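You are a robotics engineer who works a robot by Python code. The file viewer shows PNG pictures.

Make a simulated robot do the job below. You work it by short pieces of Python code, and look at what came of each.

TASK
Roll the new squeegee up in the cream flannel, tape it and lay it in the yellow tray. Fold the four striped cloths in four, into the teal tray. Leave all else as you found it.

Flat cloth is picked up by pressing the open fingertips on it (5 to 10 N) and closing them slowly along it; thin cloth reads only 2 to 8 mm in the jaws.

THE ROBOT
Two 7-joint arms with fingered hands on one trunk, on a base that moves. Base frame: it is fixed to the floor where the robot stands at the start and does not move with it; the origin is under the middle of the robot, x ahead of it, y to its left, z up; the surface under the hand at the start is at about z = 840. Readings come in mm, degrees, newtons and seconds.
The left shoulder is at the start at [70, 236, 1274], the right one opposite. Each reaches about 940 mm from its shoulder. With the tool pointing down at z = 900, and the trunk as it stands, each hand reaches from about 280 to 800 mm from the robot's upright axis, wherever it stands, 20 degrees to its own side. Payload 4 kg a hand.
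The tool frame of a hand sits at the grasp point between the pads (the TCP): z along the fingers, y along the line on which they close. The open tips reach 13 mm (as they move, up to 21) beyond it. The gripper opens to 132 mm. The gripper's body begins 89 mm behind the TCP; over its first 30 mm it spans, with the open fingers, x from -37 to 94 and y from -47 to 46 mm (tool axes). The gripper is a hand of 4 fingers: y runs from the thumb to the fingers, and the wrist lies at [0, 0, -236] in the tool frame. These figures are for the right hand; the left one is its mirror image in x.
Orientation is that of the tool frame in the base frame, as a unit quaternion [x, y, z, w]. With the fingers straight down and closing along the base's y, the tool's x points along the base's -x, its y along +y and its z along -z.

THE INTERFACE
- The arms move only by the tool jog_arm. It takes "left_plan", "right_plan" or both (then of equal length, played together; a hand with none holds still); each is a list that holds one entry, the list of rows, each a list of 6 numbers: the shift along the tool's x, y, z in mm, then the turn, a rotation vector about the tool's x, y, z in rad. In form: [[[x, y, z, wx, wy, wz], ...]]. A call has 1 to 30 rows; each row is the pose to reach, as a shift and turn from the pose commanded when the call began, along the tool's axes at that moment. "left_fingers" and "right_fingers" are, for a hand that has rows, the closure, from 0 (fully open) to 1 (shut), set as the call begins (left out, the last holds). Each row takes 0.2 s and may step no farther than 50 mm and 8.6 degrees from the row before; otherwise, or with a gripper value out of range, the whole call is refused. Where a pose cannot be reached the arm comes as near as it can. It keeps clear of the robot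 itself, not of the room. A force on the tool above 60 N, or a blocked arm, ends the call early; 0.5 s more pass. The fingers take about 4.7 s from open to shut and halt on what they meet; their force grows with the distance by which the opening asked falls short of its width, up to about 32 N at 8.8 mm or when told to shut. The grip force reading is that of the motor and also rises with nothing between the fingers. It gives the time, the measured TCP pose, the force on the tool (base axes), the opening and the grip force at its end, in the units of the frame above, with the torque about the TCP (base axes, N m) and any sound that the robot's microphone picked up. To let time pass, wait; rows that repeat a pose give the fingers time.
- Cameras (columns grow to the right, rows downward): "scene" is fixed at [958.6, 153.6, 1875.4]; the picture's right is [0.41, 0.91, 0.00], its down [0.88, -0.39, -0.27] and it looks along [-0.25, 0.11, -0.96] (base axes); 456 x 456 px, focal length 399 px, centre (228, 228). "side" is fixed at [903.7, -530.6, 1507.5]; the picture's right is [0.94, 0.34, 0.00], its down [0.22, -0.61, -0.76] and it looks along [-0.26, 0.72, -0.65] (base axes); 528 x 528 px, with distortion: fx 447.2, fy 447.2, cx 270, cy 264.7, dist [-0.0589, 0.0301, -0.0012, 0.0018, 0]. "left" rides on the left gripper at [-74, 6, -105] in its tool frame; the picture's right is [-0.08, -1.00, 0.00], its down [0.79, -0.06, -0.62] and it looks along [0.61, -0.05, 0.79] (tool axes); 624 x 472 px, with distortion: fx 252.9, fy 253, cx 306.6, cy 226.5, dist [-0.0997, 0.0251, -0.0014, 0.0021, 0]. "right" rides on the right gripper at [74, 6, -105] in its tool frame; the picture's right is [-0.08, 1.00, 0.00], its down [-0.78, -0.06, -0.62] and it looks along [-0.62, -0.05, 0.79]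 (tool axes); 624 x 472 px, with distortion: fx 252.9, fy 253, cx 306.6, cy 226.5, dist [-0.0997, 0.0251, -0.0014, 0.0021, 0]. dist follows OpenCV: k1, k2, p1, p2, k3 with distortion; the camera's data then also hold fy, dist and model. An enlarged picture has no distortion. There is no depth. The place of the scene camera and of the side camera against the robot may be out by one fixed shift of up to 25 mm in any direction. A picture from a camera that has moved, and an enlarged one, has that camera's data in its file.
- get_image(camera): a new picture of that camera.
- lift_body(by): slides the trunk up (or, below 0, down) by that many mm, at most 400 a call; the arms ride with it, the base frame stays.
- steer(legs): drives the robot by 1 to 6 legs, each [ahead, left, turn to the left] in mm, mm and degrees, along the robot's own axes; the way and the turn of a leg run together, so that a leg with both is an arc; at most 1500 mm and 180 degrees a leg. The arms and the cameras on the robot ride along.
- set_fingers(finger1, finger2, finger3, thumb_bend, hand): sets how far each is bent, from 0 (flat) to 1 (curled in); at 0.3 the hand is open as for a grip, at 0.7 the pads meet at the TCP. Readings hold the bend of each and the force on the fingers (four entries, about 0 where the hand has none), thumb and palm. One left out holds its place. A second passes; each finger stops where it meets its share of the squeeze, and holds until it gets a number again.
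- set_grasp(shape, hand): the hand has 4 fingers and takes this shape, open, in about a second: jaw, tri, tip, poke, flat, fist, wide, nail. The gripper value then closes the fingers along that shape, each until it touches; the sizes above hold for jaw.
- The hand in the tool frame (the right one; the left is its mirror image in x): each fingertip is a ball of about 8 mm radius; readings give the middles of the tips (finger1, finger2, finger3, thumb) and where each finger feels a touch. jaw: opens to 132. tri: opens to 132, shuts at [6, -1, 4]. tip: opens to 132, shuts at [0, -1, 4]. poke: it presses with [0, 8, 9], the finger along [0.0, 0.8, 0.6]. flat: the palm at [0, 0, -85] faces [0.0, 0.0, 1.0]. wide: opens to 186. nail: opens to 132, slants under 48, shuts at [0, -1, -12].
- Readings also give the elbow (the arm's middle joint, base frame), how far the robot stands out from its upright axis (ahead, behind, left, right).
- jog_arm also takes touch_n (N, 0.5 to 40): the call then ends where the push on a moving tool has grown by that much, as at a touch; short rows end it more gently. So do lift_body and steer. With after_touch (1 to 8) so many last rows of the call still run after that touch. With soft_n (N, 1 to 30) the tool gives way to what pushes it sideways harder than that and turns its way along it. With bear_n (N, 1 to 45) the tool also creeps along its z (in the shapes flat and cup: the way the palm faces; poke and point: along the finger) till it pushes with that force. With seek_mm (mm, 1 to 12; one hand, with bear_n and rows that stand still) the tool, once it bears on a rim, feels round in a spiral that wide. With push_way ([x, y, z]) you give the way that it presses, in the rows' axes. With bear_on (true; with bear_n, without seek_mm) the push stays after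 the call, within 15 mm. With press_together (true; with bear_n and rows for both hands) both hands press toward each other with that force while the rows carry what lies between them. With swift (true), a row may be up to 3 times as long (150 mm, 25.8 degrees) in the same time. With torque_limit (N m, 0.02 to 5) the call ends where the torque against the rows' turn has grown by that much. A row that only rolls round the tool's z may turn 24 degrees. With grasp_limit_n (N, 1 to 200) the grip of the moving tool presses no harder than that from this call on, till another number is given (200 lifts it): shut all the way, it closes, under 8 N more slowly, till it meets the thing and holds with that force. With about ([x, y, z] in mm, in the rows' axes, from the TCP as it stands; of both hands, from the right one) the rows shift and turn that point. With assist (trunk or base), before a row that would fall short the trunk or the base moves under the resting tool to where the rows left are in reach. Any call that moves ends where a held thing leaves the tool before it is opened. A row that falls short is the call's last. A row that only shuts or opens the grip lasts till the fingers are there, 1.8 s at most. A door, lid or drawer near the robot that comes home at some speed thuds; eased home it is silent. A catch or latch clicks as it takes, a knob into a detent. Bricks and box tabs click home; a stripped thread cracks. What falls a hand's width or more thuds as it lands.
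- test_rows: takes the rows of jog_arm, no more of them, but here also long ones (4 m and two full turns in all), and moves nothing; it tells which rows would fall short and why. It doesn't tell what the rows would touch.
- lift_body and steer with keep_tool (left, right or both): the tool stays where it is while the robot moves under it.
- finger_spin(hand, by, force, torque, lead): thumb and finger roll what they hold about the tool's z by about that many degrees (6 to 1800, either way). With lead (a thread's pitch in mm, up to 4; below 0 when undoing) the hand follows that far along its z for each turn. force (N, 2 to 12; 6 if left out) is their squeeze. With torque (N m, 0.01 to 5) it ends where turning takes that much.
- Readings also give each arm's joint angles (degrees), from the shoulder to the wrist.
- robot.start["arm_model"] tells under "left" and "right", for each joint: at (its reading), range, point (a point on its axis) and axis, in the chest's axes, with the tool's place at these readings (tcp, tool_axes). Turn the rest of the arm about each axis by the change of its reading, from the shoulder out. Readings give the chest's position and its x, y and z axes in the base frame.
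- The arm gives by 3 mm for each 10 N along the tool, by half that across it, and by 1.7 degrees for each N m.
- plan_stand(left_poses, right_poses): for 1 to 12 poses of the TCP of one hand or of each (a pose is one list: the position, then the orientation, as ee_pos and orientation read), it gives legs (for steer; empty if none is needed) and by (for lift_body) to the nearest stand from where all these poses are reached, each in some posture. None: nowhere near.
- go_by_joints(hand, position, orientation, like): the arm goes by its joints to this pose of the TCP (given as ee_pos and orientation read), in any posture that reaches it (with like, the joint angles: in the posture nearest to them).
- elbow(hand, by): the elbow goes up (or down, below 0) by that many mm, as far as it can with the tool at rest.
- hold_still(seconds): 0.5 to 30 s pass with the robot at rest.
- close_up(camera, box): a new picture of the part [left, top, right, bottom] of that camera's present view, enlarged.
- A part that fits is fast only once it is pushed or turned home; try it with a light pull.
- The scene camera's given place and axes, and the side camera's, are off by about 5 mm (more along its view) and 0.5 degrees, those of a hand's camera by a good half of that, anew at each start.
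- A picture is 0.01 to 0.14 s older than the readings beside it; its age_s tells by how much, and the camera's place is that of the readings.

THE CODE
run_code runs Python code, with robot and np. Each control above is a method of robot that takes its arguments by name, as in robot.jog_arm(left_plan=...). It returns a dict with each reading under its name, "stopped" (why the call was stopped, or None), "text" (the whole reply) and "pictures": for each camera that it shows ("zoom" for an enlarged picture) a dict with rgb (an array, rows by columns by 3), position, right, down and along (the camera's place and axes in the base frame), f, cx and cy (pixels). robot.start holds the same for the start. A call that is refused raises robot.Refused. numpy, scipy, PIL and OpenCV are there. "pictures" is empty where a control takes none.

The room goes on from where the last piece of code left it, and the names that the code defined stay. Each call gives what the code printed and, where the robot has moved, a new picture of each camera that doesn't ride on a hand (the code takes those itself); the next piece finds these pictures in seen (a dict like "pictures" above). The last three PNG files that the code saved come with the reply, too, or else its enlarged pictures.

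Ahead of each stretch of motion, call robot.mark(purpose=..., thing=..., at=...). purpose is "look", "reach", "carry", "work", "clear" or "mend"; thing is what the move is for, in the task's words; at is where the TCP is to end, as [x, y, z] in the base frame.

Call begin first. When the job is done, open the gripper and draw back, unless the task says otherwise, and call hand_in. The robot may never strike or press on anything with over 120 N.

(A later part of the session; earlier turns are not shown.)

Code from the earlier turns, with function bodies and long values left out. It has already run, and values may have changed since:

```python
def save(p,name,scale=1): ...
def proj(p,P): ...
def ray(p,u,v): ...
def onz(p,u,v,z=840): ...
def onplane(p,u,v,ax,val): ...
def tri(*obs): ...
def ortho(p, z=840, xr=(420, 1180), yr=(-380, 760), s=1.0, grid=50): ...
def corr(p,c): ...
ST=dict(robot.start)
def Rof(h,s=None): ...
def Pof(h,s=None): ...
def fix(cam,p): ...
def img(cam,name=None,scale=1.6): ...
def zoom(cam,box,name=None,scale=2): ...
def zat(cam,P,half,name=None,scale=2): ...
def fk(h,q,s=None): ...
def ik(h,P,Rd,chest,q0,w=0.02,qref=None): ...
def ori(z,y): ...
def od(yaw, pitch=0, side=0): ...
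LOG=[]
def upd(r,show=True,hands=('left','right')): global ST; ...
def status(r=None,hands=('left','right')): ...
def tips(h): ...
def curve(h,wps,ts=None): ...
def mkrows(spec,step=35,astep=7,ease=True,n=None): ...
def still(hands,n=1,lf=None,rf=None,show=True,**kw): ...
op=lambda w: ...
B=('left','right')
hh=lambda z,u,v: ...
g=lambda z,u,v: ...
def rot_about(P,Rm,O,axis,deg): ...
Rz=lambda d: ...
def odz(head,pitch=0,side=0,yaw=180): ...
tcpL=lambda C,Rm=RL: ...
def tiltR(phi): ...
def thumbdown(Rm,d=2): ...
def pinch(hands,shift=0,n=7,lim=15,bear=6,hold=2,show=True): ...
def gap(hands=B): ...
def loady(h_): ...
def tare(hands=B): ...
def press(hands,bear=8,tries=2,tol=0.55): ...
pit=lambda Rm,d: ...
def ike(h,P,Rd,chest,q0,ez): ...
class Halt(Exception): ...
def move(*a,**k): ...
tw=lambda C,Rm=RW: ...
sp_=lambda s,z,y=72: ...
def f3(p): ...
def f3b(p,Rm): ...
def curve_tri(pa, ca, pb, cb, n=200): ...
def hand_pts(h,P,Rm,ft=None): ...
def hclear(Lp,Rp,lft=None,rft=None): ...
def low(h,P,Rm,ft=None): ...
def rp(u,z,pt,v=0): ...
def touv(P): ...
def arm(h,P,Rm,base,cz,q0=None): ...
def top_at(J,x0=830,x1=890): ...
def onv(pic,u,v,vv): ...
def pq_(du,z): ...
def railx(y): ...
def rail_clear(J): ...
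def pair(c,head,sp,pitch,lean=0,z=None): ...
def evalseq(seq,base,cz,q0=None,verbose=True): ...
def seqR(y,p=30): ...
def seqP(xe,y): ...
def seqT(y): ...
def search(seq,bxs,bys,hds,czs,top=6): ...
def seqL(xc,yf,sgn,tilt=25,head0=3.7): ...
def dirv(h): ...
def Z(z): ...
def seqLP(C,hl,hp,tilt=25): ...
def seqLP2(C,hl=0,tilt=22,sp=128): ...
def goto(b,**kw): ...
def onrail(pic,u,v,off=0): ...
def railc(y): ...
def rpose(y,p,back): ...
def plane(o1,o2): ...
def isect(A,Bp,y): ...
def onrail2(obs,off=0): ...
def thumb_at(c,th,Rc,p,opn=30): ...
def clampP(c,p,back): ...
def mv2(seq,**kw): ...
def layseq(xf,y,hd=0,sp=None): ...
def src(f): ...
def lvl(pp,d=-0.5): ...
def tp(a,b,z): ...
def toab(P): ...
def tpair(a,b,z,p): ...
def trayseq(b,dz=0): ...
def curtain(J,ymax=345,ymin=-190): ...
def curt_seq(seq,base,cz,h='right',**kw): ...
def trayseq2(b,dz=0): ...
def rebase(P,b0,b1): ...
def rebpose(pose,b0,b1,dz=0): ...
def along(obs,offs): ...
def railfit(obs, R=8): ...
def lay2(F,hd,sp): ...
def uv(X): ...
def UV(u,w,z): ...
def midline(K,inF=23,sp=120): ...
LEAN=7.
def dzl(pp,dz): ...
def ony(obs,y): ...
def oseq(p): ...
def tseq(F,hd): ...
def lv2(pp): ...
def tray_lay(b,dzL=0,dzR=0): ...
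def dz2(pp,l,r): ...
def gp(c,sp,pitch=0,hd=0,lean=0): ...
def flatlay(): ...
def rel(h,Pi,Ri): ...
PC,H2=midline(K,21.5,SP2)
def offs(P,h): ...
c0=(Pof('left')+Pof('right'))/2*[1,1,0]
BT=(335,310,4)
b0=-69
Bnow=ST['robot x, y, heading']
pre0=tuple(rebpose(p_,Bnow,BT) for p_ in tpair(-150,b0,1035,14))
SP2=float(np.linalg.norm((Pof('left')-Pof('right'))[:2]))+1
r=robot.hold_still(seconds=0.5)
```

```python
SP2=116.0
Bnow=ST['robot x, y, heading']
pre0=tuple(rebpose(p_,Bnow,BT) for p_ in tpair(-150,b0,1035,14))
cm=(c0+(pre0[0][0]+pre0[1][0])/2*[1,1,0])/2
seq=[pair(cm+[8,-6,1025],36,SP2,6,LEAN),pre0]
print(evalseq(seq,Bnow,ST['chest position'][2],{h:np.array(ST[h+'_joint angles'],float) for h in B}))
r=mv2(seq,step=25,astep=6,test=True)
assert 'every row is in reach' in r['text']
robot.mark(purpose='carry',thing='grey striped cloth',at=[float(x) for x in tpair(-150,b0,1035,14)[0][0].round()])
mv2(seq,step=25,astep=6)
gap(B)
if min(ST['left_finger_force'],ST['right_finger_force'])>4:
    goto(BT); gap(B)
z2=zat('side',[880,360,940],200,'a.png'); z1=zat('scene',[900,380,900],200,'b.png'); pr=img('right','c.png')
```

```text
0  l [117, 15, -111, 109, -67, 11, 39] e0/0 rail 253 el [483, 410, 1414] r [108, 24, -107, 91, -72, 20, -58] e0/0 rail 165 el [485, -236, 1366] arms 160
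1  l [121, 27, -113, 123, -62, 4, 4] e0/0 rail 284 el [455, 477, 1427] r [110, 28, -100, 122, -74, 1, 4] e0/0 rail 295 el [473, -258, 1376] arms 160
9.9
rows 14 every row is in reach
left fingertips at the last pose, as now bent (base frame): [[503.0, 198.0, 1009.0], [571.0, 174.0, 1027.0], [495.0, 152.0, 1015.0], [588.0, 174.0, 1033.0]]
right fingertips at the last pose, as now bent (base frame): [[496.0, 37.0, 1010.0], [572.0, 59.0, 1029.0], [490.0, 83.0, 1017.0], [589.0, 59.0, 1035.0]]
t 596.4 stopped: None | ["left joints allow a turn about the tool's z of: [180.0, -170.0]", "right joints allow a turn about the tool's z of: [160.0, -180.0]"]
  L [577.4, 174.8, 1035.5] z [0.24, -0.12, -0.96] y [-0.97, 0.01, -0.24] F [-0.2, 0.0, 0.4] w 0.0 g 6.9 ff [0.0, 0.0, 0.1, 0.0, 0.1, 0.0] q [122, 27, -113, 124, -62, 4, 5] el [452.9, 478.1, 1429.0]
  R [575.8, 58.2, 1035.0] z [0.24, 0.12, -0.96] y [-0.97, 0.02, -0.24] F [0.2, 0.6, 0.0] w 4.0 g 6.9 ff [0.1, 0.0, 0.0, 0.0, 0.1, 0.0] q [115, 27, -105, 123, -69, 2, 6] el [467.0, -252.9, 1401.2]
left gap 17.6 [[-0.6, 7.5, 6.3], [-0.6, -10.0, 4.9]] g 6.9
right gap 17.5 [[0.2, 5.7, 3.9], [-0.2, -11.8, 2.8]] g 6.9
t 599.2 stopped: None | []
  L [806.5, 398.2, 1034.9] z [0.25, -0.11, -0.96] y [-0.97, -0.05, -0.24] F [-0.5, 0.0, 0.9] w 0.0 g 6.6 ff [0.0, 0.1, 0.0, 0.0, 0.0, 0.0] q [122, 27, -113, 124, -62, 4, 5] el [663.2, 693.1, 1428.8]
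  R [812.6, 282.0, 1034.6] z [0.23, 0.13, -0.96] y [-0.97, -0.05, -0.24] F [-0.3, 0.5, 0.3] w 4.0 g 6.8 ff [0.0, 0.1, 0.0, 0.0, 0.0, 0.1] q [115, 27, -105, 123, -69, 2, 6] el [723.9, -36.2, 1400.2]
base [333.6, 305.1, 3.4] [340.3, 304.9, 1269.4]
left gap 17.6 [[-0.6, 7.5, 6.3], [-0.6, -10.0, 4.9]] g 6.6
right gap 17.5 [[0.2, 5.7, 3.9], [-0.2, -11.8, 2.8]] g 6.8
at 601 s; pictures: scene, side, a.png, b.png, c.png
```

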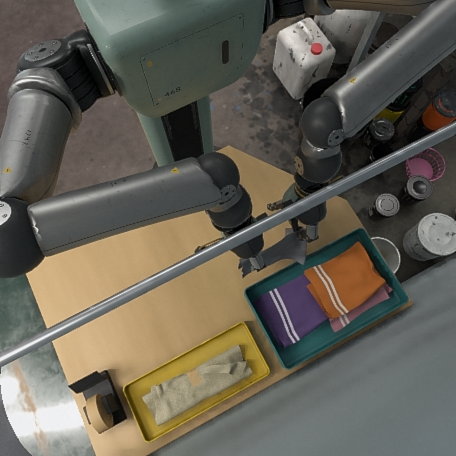

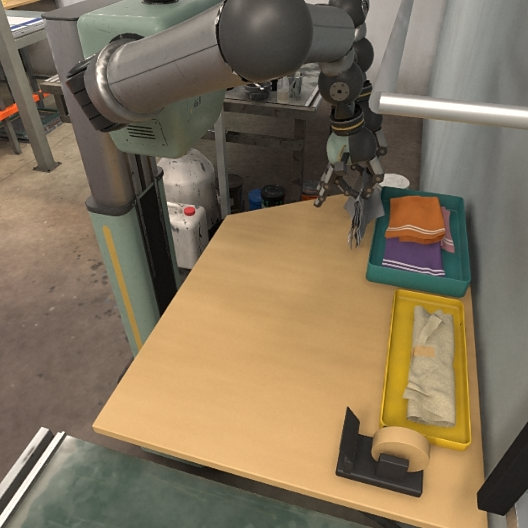

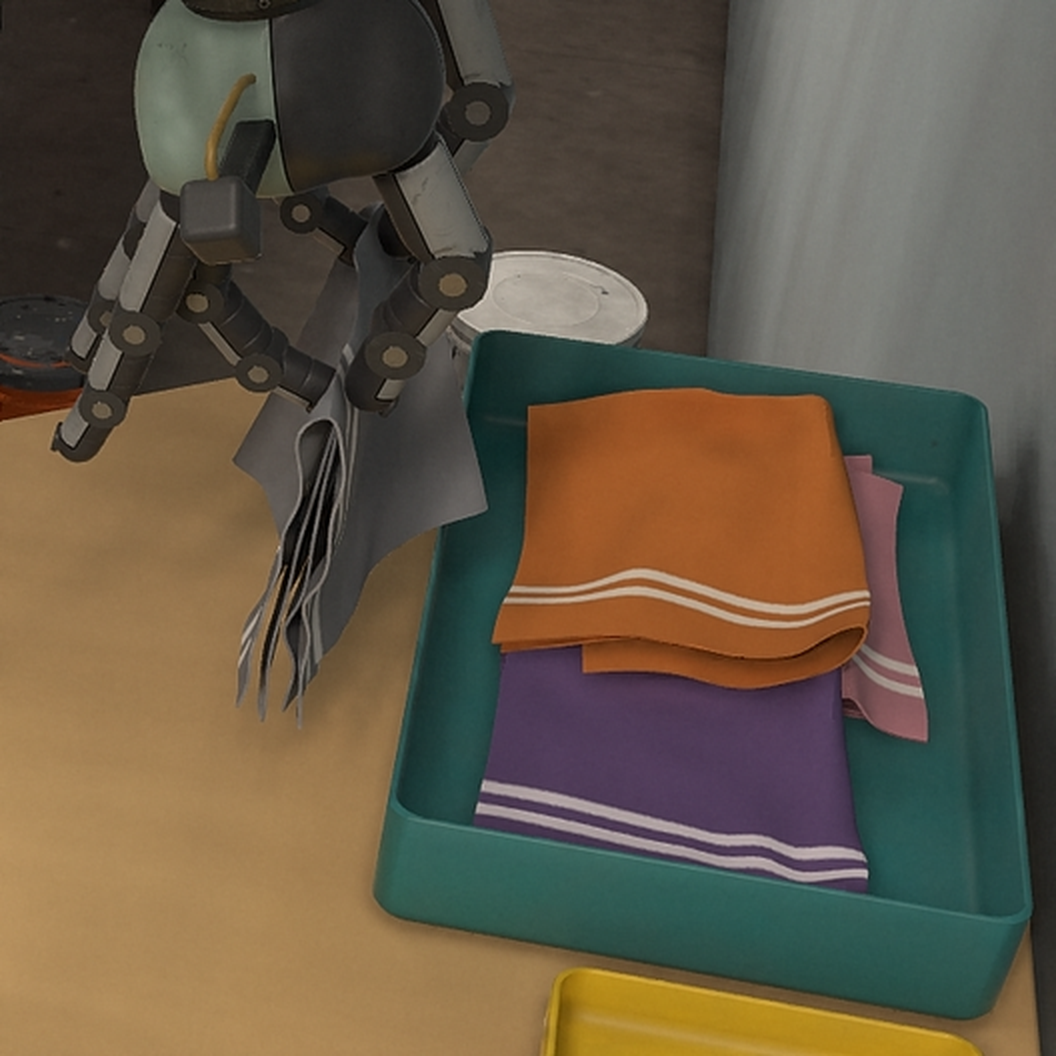

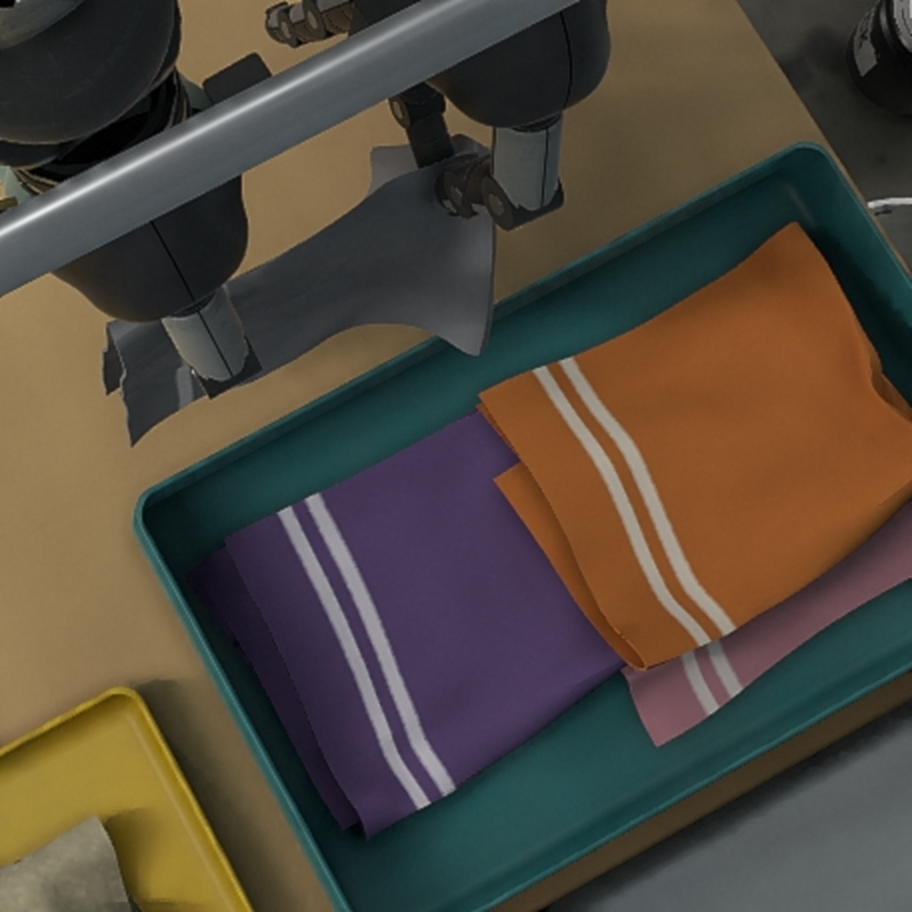

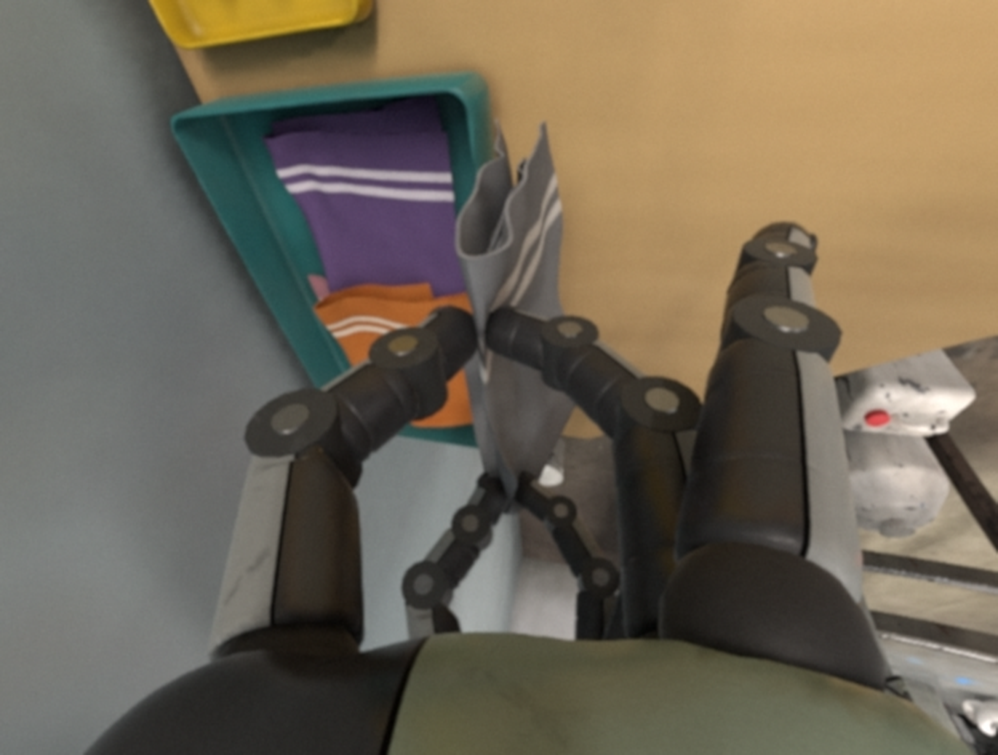

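```python
def show(nm,*o):
    P,e=tri(*o); print(nm,P.round(),'ab',np.round(toab(P)),e)
show('grey far-left corner',hh(z1,478,354),hh(z2,487,510))
show('grey near-left corner',hh(z1,372,148),hh(z2,233,460))
show('grey far-right corner',hh(z1,132,445),hh(z2,300,727))
show('orange near-right top',hh(z1,480,394),hh(z2,493,641))
show('orange lower corner',hh(z1,495,478),hh(z2,583,672))
show('orange fold end',hh(z1,643,667),hh(z2,866,630))
show('orange stripe far',hh(z1,707,645),hh(z2,869,603))
show('purple stripe near',hh(z1,283,510),hh(z2,478,808))
show('purple stripe far',hh(z1,423,806),hh(z2,868,874))
show('tray near-right rim',hh(z1,140,505),hh(z2,393,808))
print(toab(Pof('left')),toab(Pof('right')))
print([ [toab(p_[0]).round().tolist() for p_ in pp] for pp in tray_lay(b0,22,12)])
```

```text
grey far-left corner [863. 404. 918.] ab [-91. -16. 918.] [0.9, 0.9]
grey near-left corner [764. 403. 920.] ab [-191.  -11.  920.] [0.9, 0.9]
grey far-right corner [830. 254. 911.] ab [-134. -164.  911.] [8.7, 8.7]
orange near-right top [874. 413. 852.] ab [-80.  -8. 852.] [0.2, 0.2]
orange lower corner [911. 401. 854.] ab [-44. -22. 854.] [0.1, 0.1]
orange fold end [1009.  413.  891.] ab [ 55. -16. 891.] [0.0, 0.0]
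orange stripe far [1012.  444.  882.] ab [ 59.  15. 882.] [1.1, 1.1]
purple stripe near [885. 310. 849.] ab [ -76. -112.  849.] [0.0, 0.0]
purple stripe far [1023.  308.  858.] ab [  62. -122.  858.] [0.2, 0.2]
tray near-right rim [859. 249. 890.] ab [-105. -171.  890.] [1.4, 1.4]
[-148.4  -18.6 1034.9] [-149.6 -135.  1034.6]
[[[-112.0, -11.0, 987.0], [-112.0, -127.0, 987.0]], [[-70.0, -11.0, 962.0], [-70.0, -127.0, 961.0]], [[-25.0, -11.0, 943.0], [-25.0, -127.0, 939.0]], [[8.0, -11.0, 924.0], [8.0, -127.0, 915.0]], [[27.0, -11.0, 909.0], [27.0, -127.0, 899.0]], [[36.0, -11.0, 899.0], [36.0, -127.0, 889.0]]]
at 601 s; pictures: none, as the robot has not moved
```

```python
b0=-72
TL=[tpair(-168,b0,1012,8),tpair(-163,b0,984,4),tpair(-118,b0,974,2)]+tray_lay(b0,27,12)[1:]
RISE=[dz2(tpair(42,b0,928,2),4,0),tpair(-10,b0,950,10),tpair(-100,b0,985,24)]
Bnow=ST['robot x, y, heading']
print(evalseq(TL+RISE,Bnow,ST['chest position'][2],{h:np.array(ST[h+'_joint angles'],float) for h in B}))
r=mv2(TL,step=20,test=True)
```

```text
0  l [118, 27, -114, 122, -61, 8, 4] e0/0 rail 59 el [668, 695, 1413] r [112, 26, -106, 120, -68, 6, 4] e0/0 rail 58 el [728, -30, 1384] arms 160
1  l [115, 26, -116, 117, -60, 9, 0] e0/0 rail 52 el [679, 690, 1395] r [109, 25, -108, 115, -67, 7, 0] e0/0 rail 55 el [736, -25, 1366] arms 160
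2  l [113, 23, -118, 106, -59, 14, -7] e0/0 rail 34 el [690, 675, 1385] r [107, 22, -110, 103, -66, 12, -9] e0/0 rail 39 el [742, -9, 1358] arms 160
3  l [110, 19, -121, 93, -58, 20, -15] e0/0 rail 22 el [704, 651, 1373] r [105, 18, -113, 89, -65, 17, -17] e0/0 rail 32 el [750, 17, 1348] arms 160
4  l [107, 13, -124, 78, -57, 27, -22] e0/0 rail 24 el [718, 617, 1355] r [102, 11, -118, 74, -63, 24, -25] e0/0 rail 38 el [758, 55, 1331] arms 160
5  l [104, 7, -128, 65, -56, 34, -27] e0/0 rail 34 el [728, 584, 1335] r [99, 5, -122, 59, -62, 30, -31] e0/0 rail 53 el [762, 92, 1310] arms 151
6  l [101, 5, -130, 59, -54, 35, -29] e0/0 rail 45 el [732, 570, 1321] r [97, 2, -125, 52, -60, 32, -33] e0/0 rail 66 el [762, 110, 1295] arms 146
7  l [100, 3, -132, 54, -54, 37, -30] e0/0 rail 54 el [734, 559, 1310] r [95, 0, -127, 47, -59, 34, -35] e0/0 rail 76 el [761, 123, 1284] arms 142
8  l [104, 6, -130, 61, -53, 32, -28] e0/0 rail 34 el [729, 576, 1333] r [100, 4, -124, 56, -59, 29, -32] e0/0 rail 47 el [761, 100, 1315] arms 151
9  l [110, 16, -125, 88, -51, 13, -17] e0/0 rail 24 el [709, 638, 1370] r [106, 15, -119, 85, -57, 10, -19] e0/0 rail 33 el [752, 29, 1350] arms 160
10  l [118, 23, -123, 121, -53, -12, 2] e0/0 rail 58 el [679, 676, 1410] r [113, 22, -117, 118, -59, -14, 2] e0/0 rail 58 el [732, -13, 1386] arms 160
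14.9
rows 16 every row is in reach
left fingertips at the last pose, as now bent (base frame): [[911.0, 432.0, 900.0], [982.0, 414.0, 898.0], [908.0, 387.0, 908.0], [1000.0, 415.0, 900.0]]
right fingertips at the last pose, as now bent (base frame): [[916.0, 271.0, 887.0], [993.0, 299.0, 886.0], [909.0, 316.0, 896.0], [1010.0, 300.0, 886.0]]
at 601 s; pictures: scene, side
```

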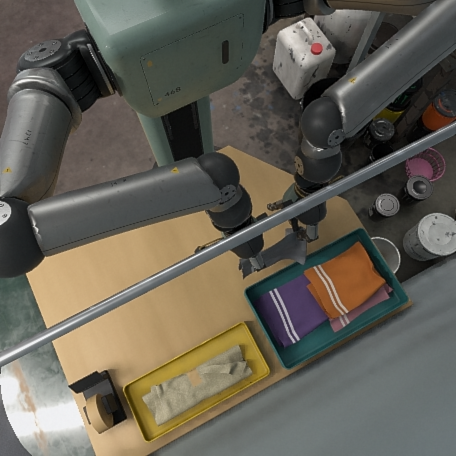

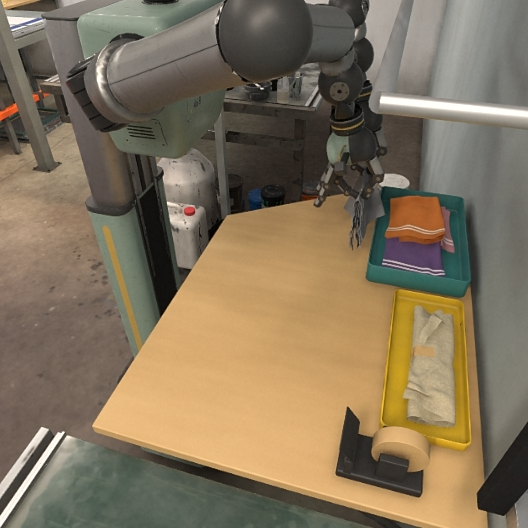

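```python
TL[0]=tpair(-174,b0,1012,8); TL[1]=tpair(-168,b0,984,4)
robot.mark(purpose='carry',thing='grey striped cloth',at=[float(x) for x in TL[-1][0][0].round()])
mv2(TL[:5],step=20)
gap(B)
z2=zat('side',[900,350,900],180,'a.png'); pl=img('left','b.png'); pr=img('right','c.png')
```

```text
t 604.5 stopped: None | ["left joints allow a turn about the tool's z of: [160.0, -200.0]", "right joints allow a turn about the tool's z of: [200.0, -170.0]"]
  L [930.2, 410.4, 945.5] z [-0.02, -0.12, -0.99] y [-1.0, -0.06, 0.03] F [-0.1, 0.0, 0.4] w 0.0 g 7.1 ff [0.1, 0.0, 0.1, 0.0, 0.0, 0.0] q [107, 14, -122, 80, -59, 25, -22] el [719.1, 624.1, 1355.1]
  R [937.6, 295.2, 938.8] z [-0.04, 0.12, -0.99] y [-1.0, -0.06, 0.03] F [-0.2, 0.3, 0.1] w 3.8 g 7.2 ff [0.1, 0.0, 0.1, 0.0, 0.0, 0.0] q [102, 13, -116, 77, -64, 21, -24] el [762.0, 44.9, 1331.1]
left gap 17.6 [[-0.6, 7.5, 6.3], [-0.6, -10.0, 4.9]] g 7.1
right gap 17.5 [[0.2, 5.7, 3.9], [-0.2, -11.8, 2.8]] g 7.2
at 605 s; pictures: scene, side, a.png, b.png, c.png
```

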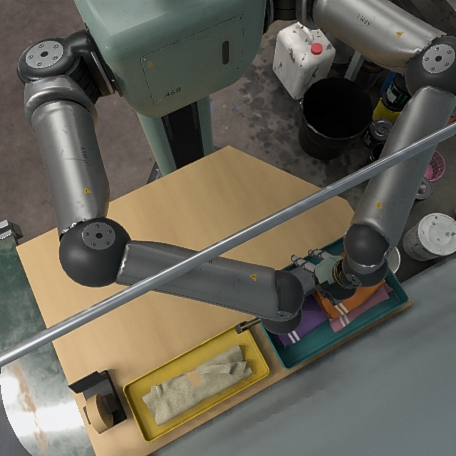

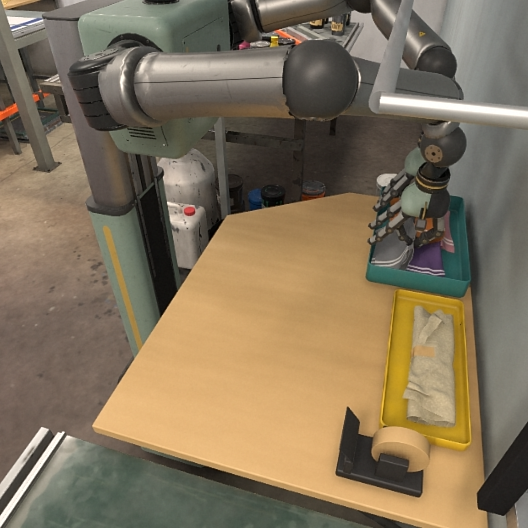

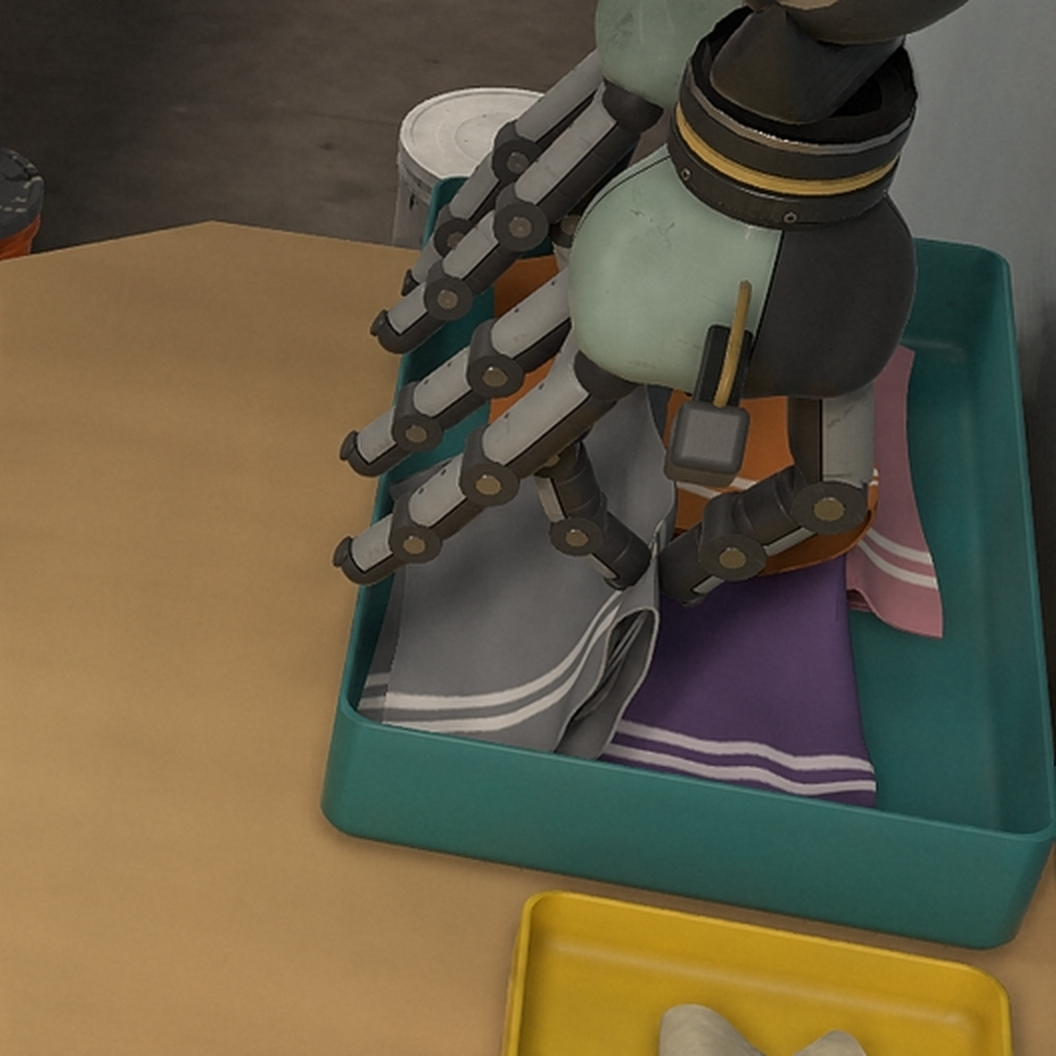

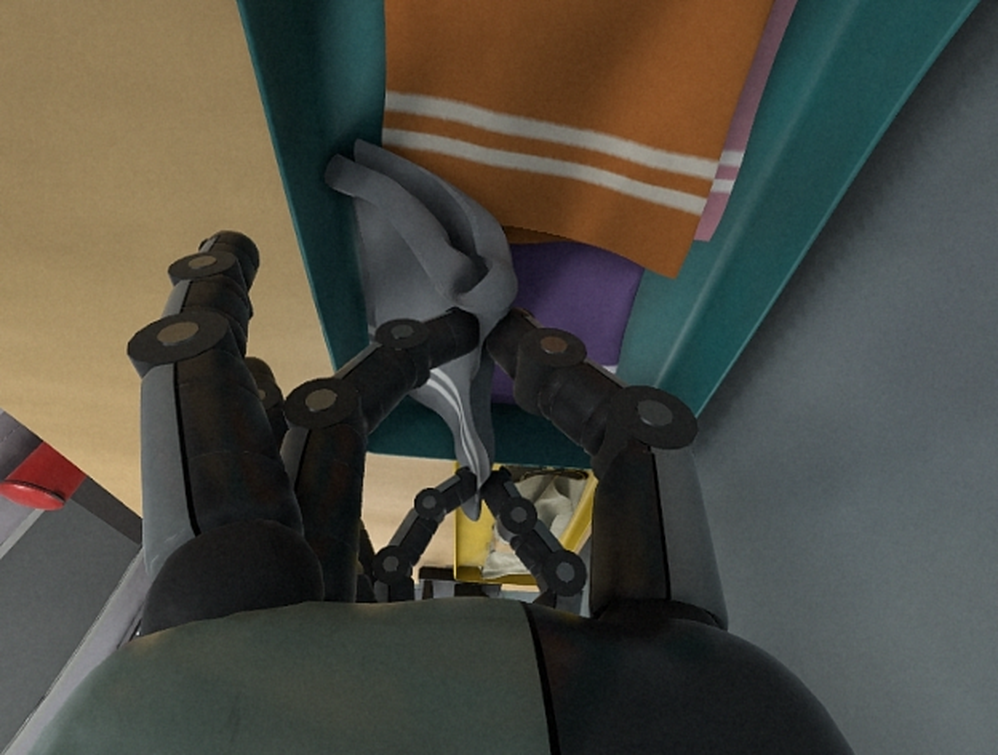

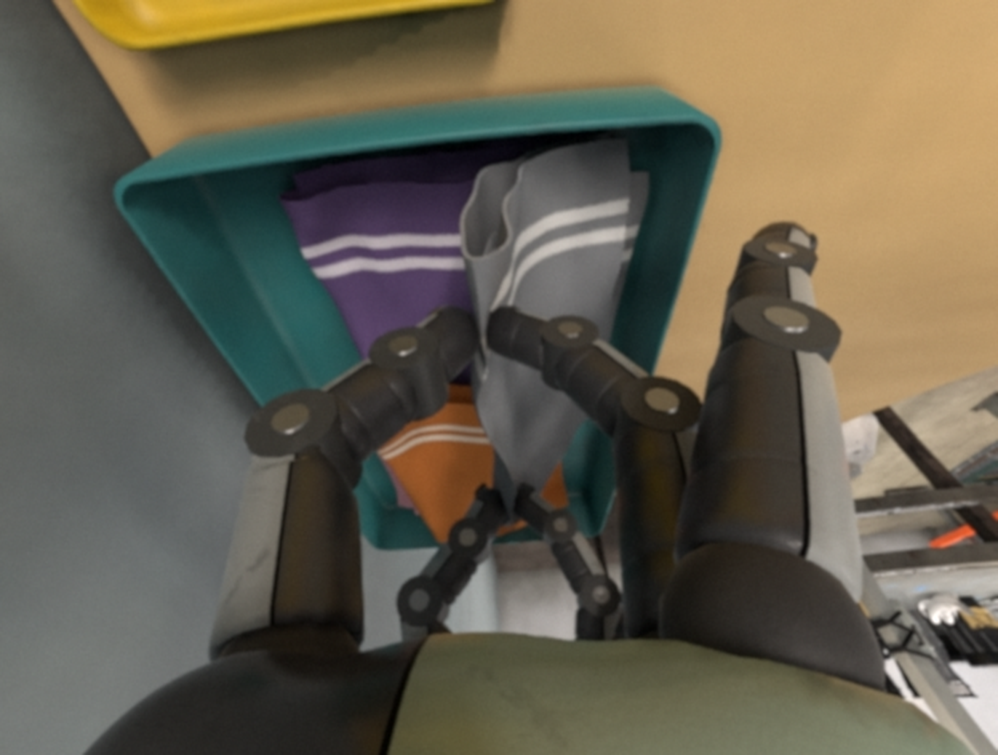

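```python
mv2(TL[5:7]+[dz2(tpair(38,b0,877,-2),27,12)],step=18)
gap(B)
z2=zat('side',[940,350,880],160,'a.png'); pl=img('left','b.png'); pr=img('right','c.png')
```

```text
t 606.3 stopped: None | ["left joints allow a turn about the tool's z of: [150.0, -230.0]", "right joints allow a turn about the tool's z of: [230.0, -160.0]"]
  L [992.1, 414.2, 903.8] z [-0.02, -0.12, -0.99] y [-1.0, -0.06, 0.03] F [-0.3, -0.2, 0.4] w 0.0 g 7.5 ff [0.1, 0.1, 0.0, 0.1, 0.0, 0.0] q [99, 5, -126, 56, -59, 32, -33] el [737.0, 571.0, 1306.0]
  R [999.2, 298.1, 888.6] z [-0.05, 0.12, -0.99] y [-1.0, -0.06, 0.04] F [0.1, 0.2, 0.1] w 3.8 g 7.2 ff [0.1, 0.1, 0.0, 0.0, 0.0, 0.0] q [95, 1, -124, 50, -62, 31, -35] el [765.9, 115.1, 1285.9]
left gap 17.6 [[-0.6, 7.5, 6.3], [-0.6, -10.0, 4.9]] g 7.5
right gap 17.5 [[0.2, 5.7, 3.9], [-0.2, -11.8, 2.8]] g 7.2
at 606 s; pictures: scene, side, a.png, b.png, c.png
```

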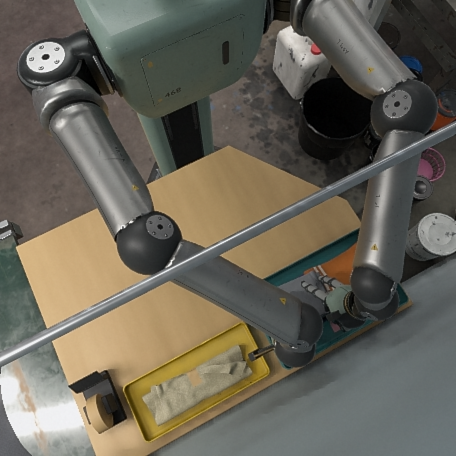

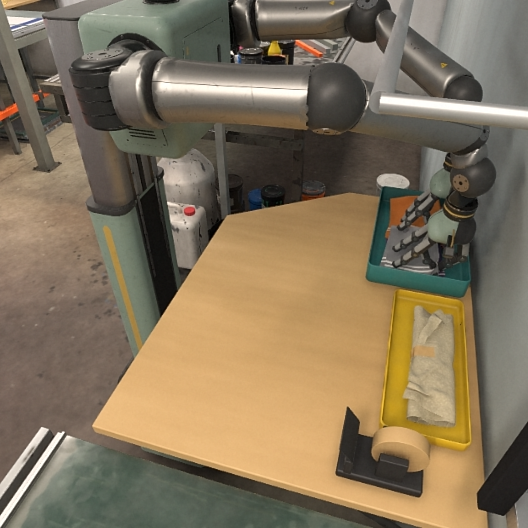

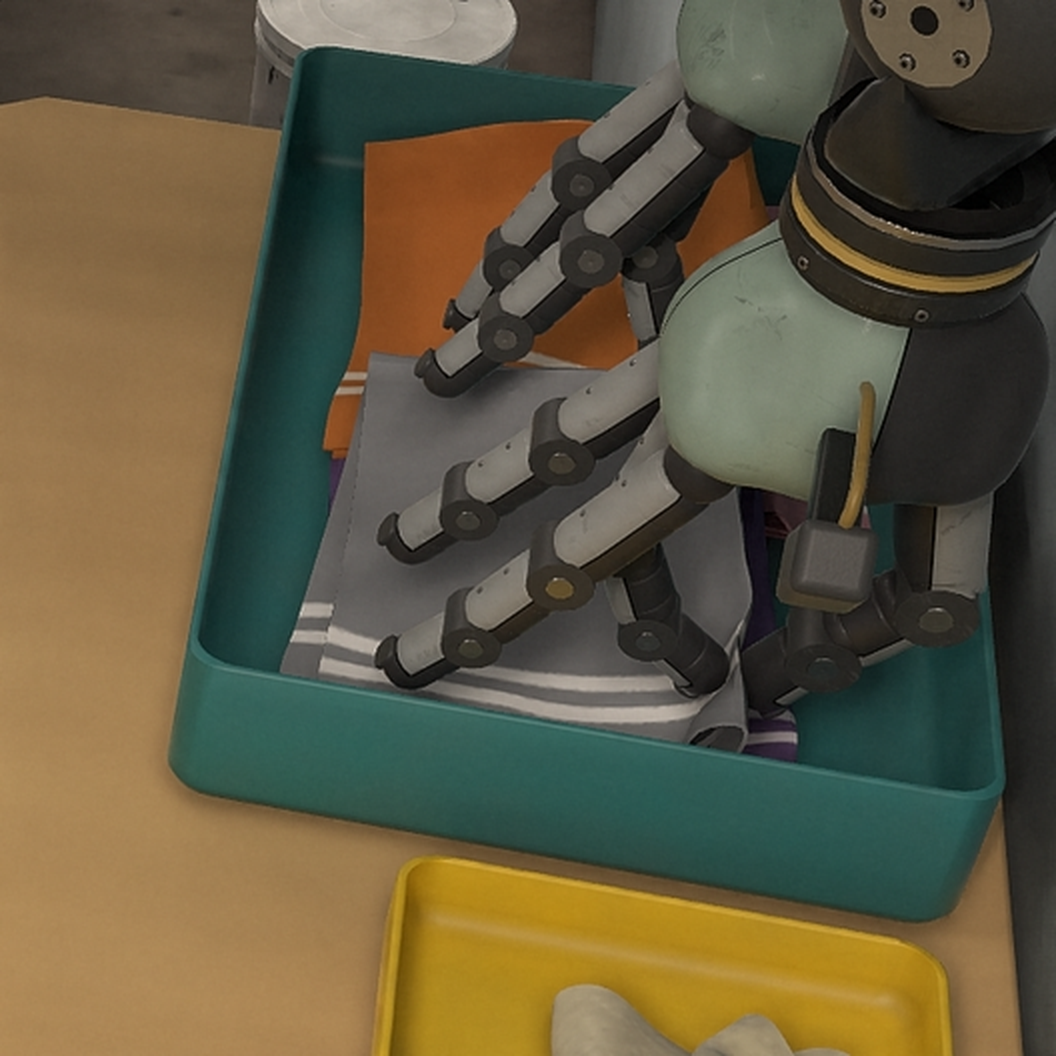

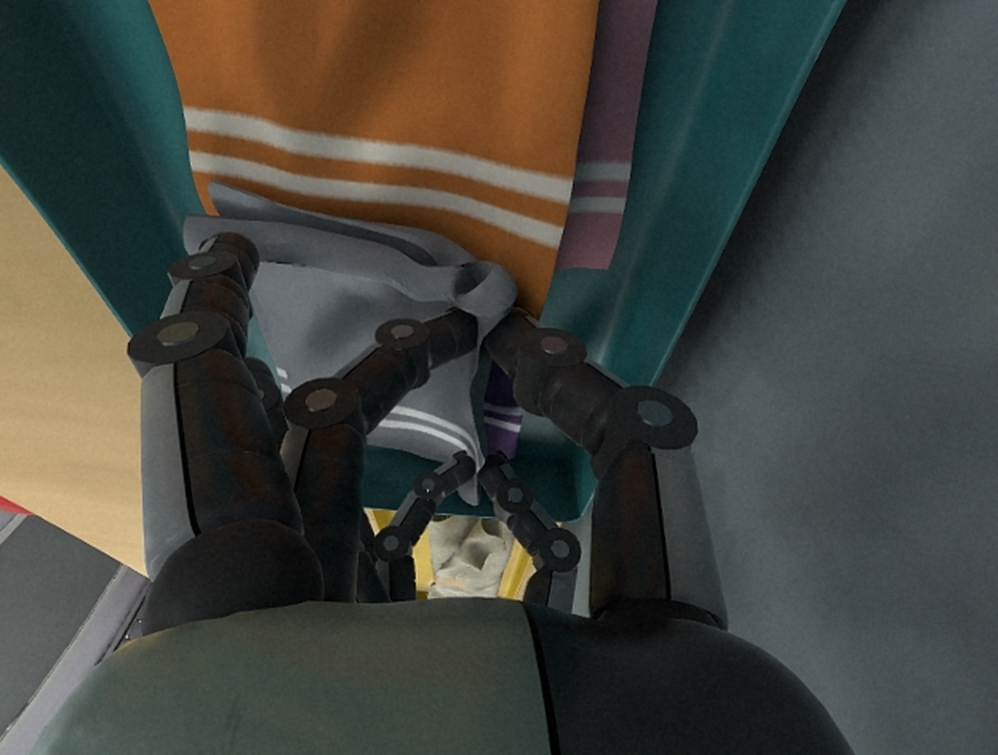

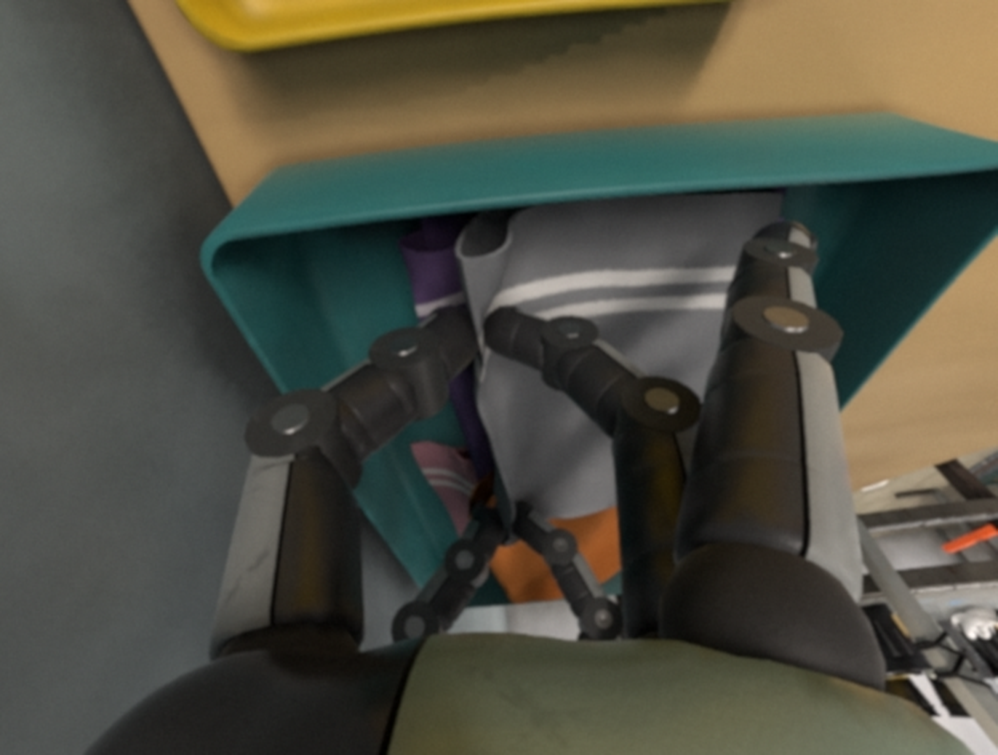

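```python
robot.mark(purpose='clear',thing='grey striped cloth',at=[float(x) for x in RISE[-1][0][0].round()])
mv2([dz2(tpair(44,b0,879,-2),28,12)],n=5,hold=1,lf=op(40),rf=op(40),show=False)
mv2([dz2(tpair(42,b0,928,2),6,0)],step=16)
z2=zat('side',[940,350,880],160,'a.png'); pl=img('left','b.png'); pr=img('right','c.png')
```

```text
t 609.9 stopped: None | ["left joints allow a turn about the tool's z of: [160.0, -220.0]", "right joints allow a turn about the tool's z of: [220.0, -160.0]"]
  L [996.3, 414.7, 934.4] z [0.04, -0.11, -0.99] y [-1.0, -0.06, -0.03] F [-0.2, -0.1, 0.3] w 41.2 g 0.0 ff [0.0, 0.0, 0.1, 0.1, 0.0, 0.0] q [102, 8, -123, 62, -59, 27, -31] el [732.0, 587.1, 1329.2]
  R [1003.4, 299.3, 928.8] z [0.03, 0.12, -0.99] y [-1.0, -0.06, -0.04] F [-0.1, 0.5, 0.4] w 40.1 g 0.1 ff [0.0, 0.0, 0.1, 0.0, 0.0, 0.0] q [100, 6, -120, 59, -62, 24, -32] el [766.0, 87.2, 1316.1]
at 610 s; pictures: scene, side, a.png, b.png, c.png
```

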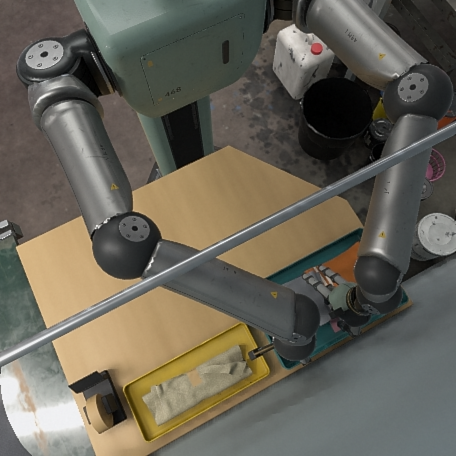

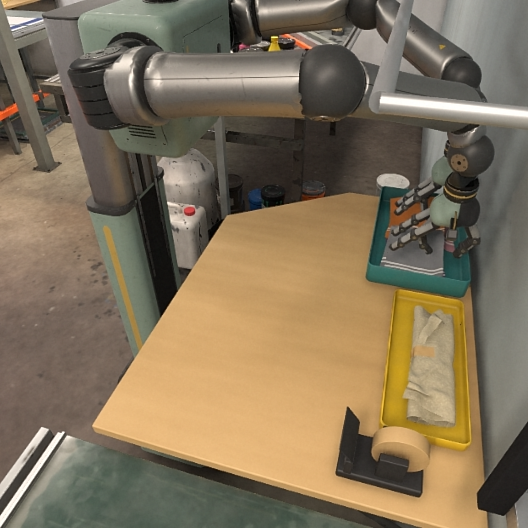

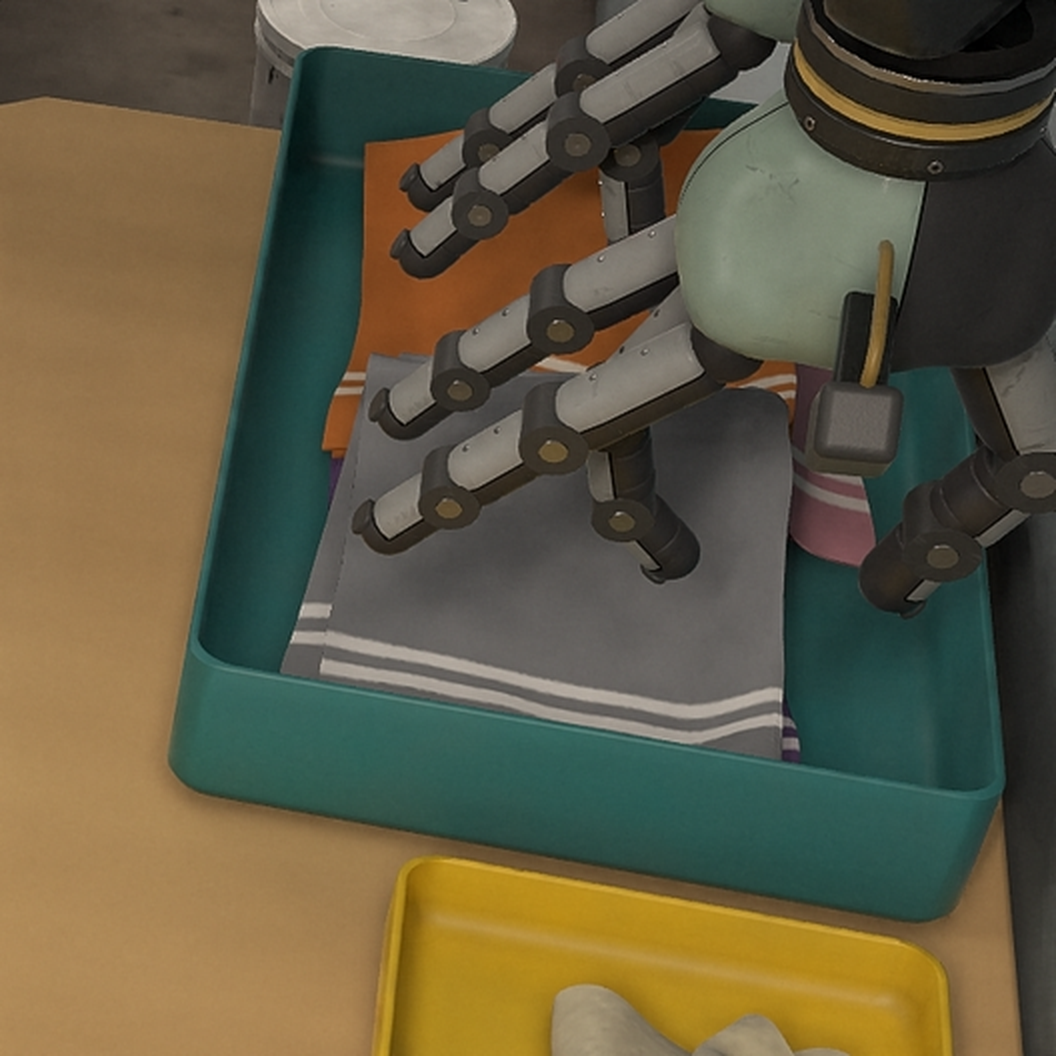

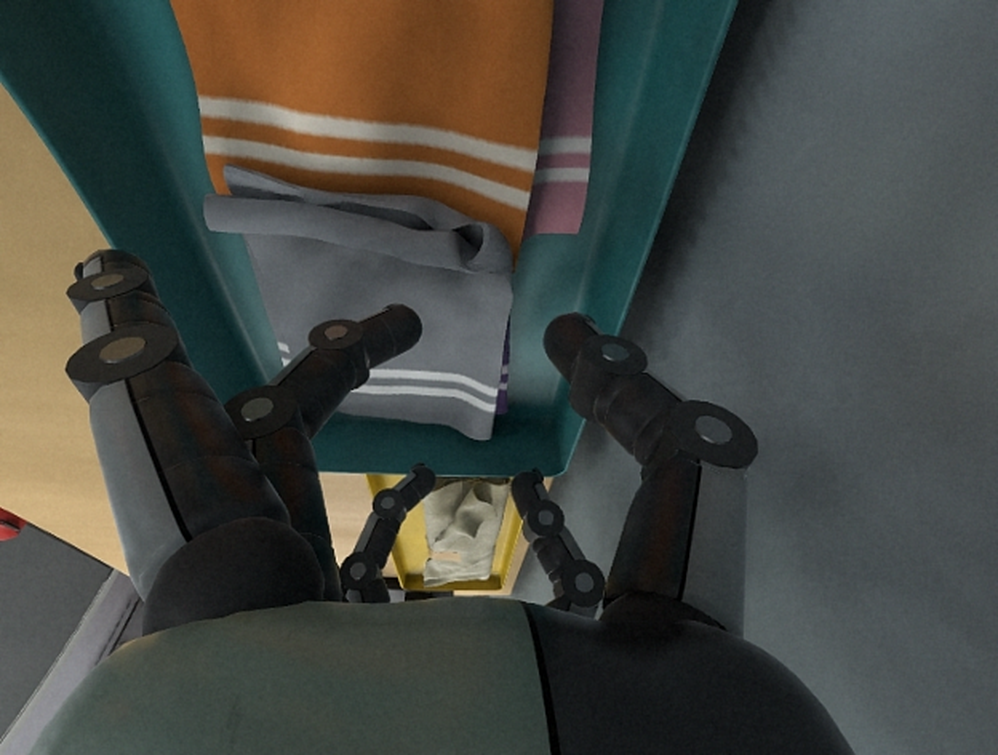

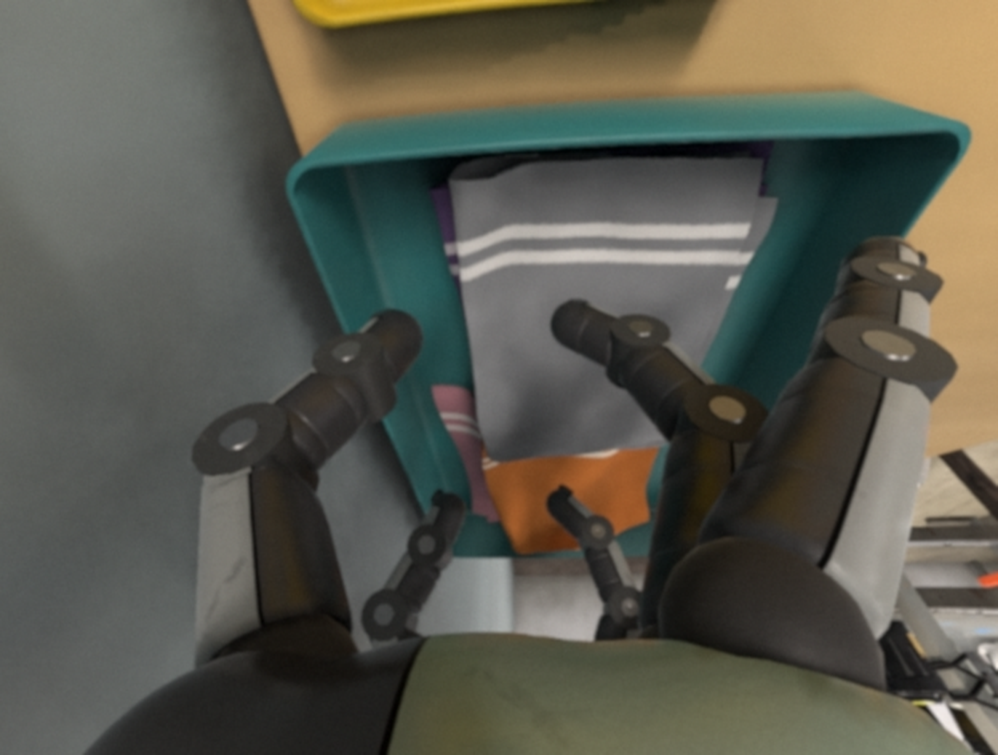

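```python
fin=pair(tp(-175,b0,1040),3.6,190,16,2)
Bnow=ST['robot x, y, heading']
print(evalseq(RISE[1:]+[fin],Bnow,ST['chest position'][2],{h:np.array(ST[h+'_joint angles'],float) for h in B}))
r=mv2(RISE[1:]+[fin],step=22,test=True); assert 'every row is in reach' in r['text']
robot.mark(purpose='clear',thing='grey striped cloth',at=[float(x) for x in (fin[0][0]-[160,0,0]).round()])
mv2([dz2(RISE[1],4,0),RISE[2]],step=22,show=False)
mv2([fin],step=10,lf=0,rf=0,hold=2)
goto((175,295,3.4))
z1=zat('scene',[955,425,860],220,'a.png'); z2=zat('side',[955,425,860],200,'b.png'); z3=zat('scene',[985,40,860],230,'c.png')
```

```text
0  l [106, 18, -120, 87, -56, 10, -20] e0/0 rail 31 el [711, 647, 1353] r [104, 16, -116, 85, -59, 8, -20] e0/0 rail 36 el [754, 25, 1341] arms 160
1  l [113, 26, -118, 120, -58, -14, 0] e0/0 rail 59 el [684, 689, 1388] r [110, 23, -114, 118, -62, -15, 1] e0/0 rail 59 el [736, -18, 1374] arms 160
2  l [123, 29, -113, 131, -67, 2, 9] e0/0 rail 85 el [649, 706, 1438] r [120, 27, -109, 129, -71, 2, 10] e0/0 rail 82 el [708, -38, 1425] arms 203
13.2
rows 13 every row is in reach
left fingertips at the last pose, as now bent (base frame): [[674.0, 455.0, 1022.0], [752.0, 436.0, 1027.0], [678.0, 409.0, 1024.0], [807.0, 440.0, 1045.0]]
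right fingertips at the last pose, as now bent (base frame): [[689.0, 218.0, 1022.0], [764.0, 247.0, 1027.0], [687.0, 264.0, 1024.0], [819.0, 250.0, 1044.0]]
t 615.9 stopped: None | ["left joints allow a turn about the tool's z of: [180.0, -160.0]", "right joints allow a turn about the tool's z of: [160.0, -180.0]"]
  L [777.2, 437.8, 1040.2] z [0.27, -0.02, -0.96] y [-0.96, -0.06, -0.27] F [-0.4, -0.2, 0.5] w 132.1 g 0.0 ff [0.1, 0.0, 0.0, 0.1, 0.1, 0.0] q [123, 30, -112, 132, -69, 2, 10] el [650.9, 709.0, 1432.9]
  R [790.0, 248.5, 1040.2] z [0.28, 0.06, -0.96] y [-0.96, -0.06, -0.28] F [-0.2, 0.5, 0.2] w 132.1 g 0.1 ff [0.0, 0.0, 0.0, 0.0, 0.0, 0.0] q [123, 26, -110, 131, -68, 2, 12] el [705.9, -35.9, 1436.1]
t 617.9 stopped: None | []
  L [614.1, 428.4, 1040.4] z [0.28, -0.01, -0.96] y [-0.96, -0.06, -0.27] F [-0.2, -0.4, 0.5] w 132.1 g 0.1 ff [0.0, 0.0, 0.1, 0.0, 0.1, 0.0] q [123, 30, -112, 132, -69, 2, 10] el [487.9, 698.9, 1433.0]
  R [626.9, 239.2, 1040.5] z [0.28, 0.06, -0.96] y [-0.96, -0.06, -0.28] F [0.0, 0.6, 0.2] w 132.1 g 0.0 ff [0.0, 0.2, 0.1, 0.1, 0.0, 0.1] q [123, 26, -110, 131, -68, 2, 12] el [544.9, -46.0, 1436.1]
base [173.6, 296.0, 3.7] [176.7, 294.1, 1269.6]
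at 618 s; pictures: scene, side, a.png, b.png, c.png
```

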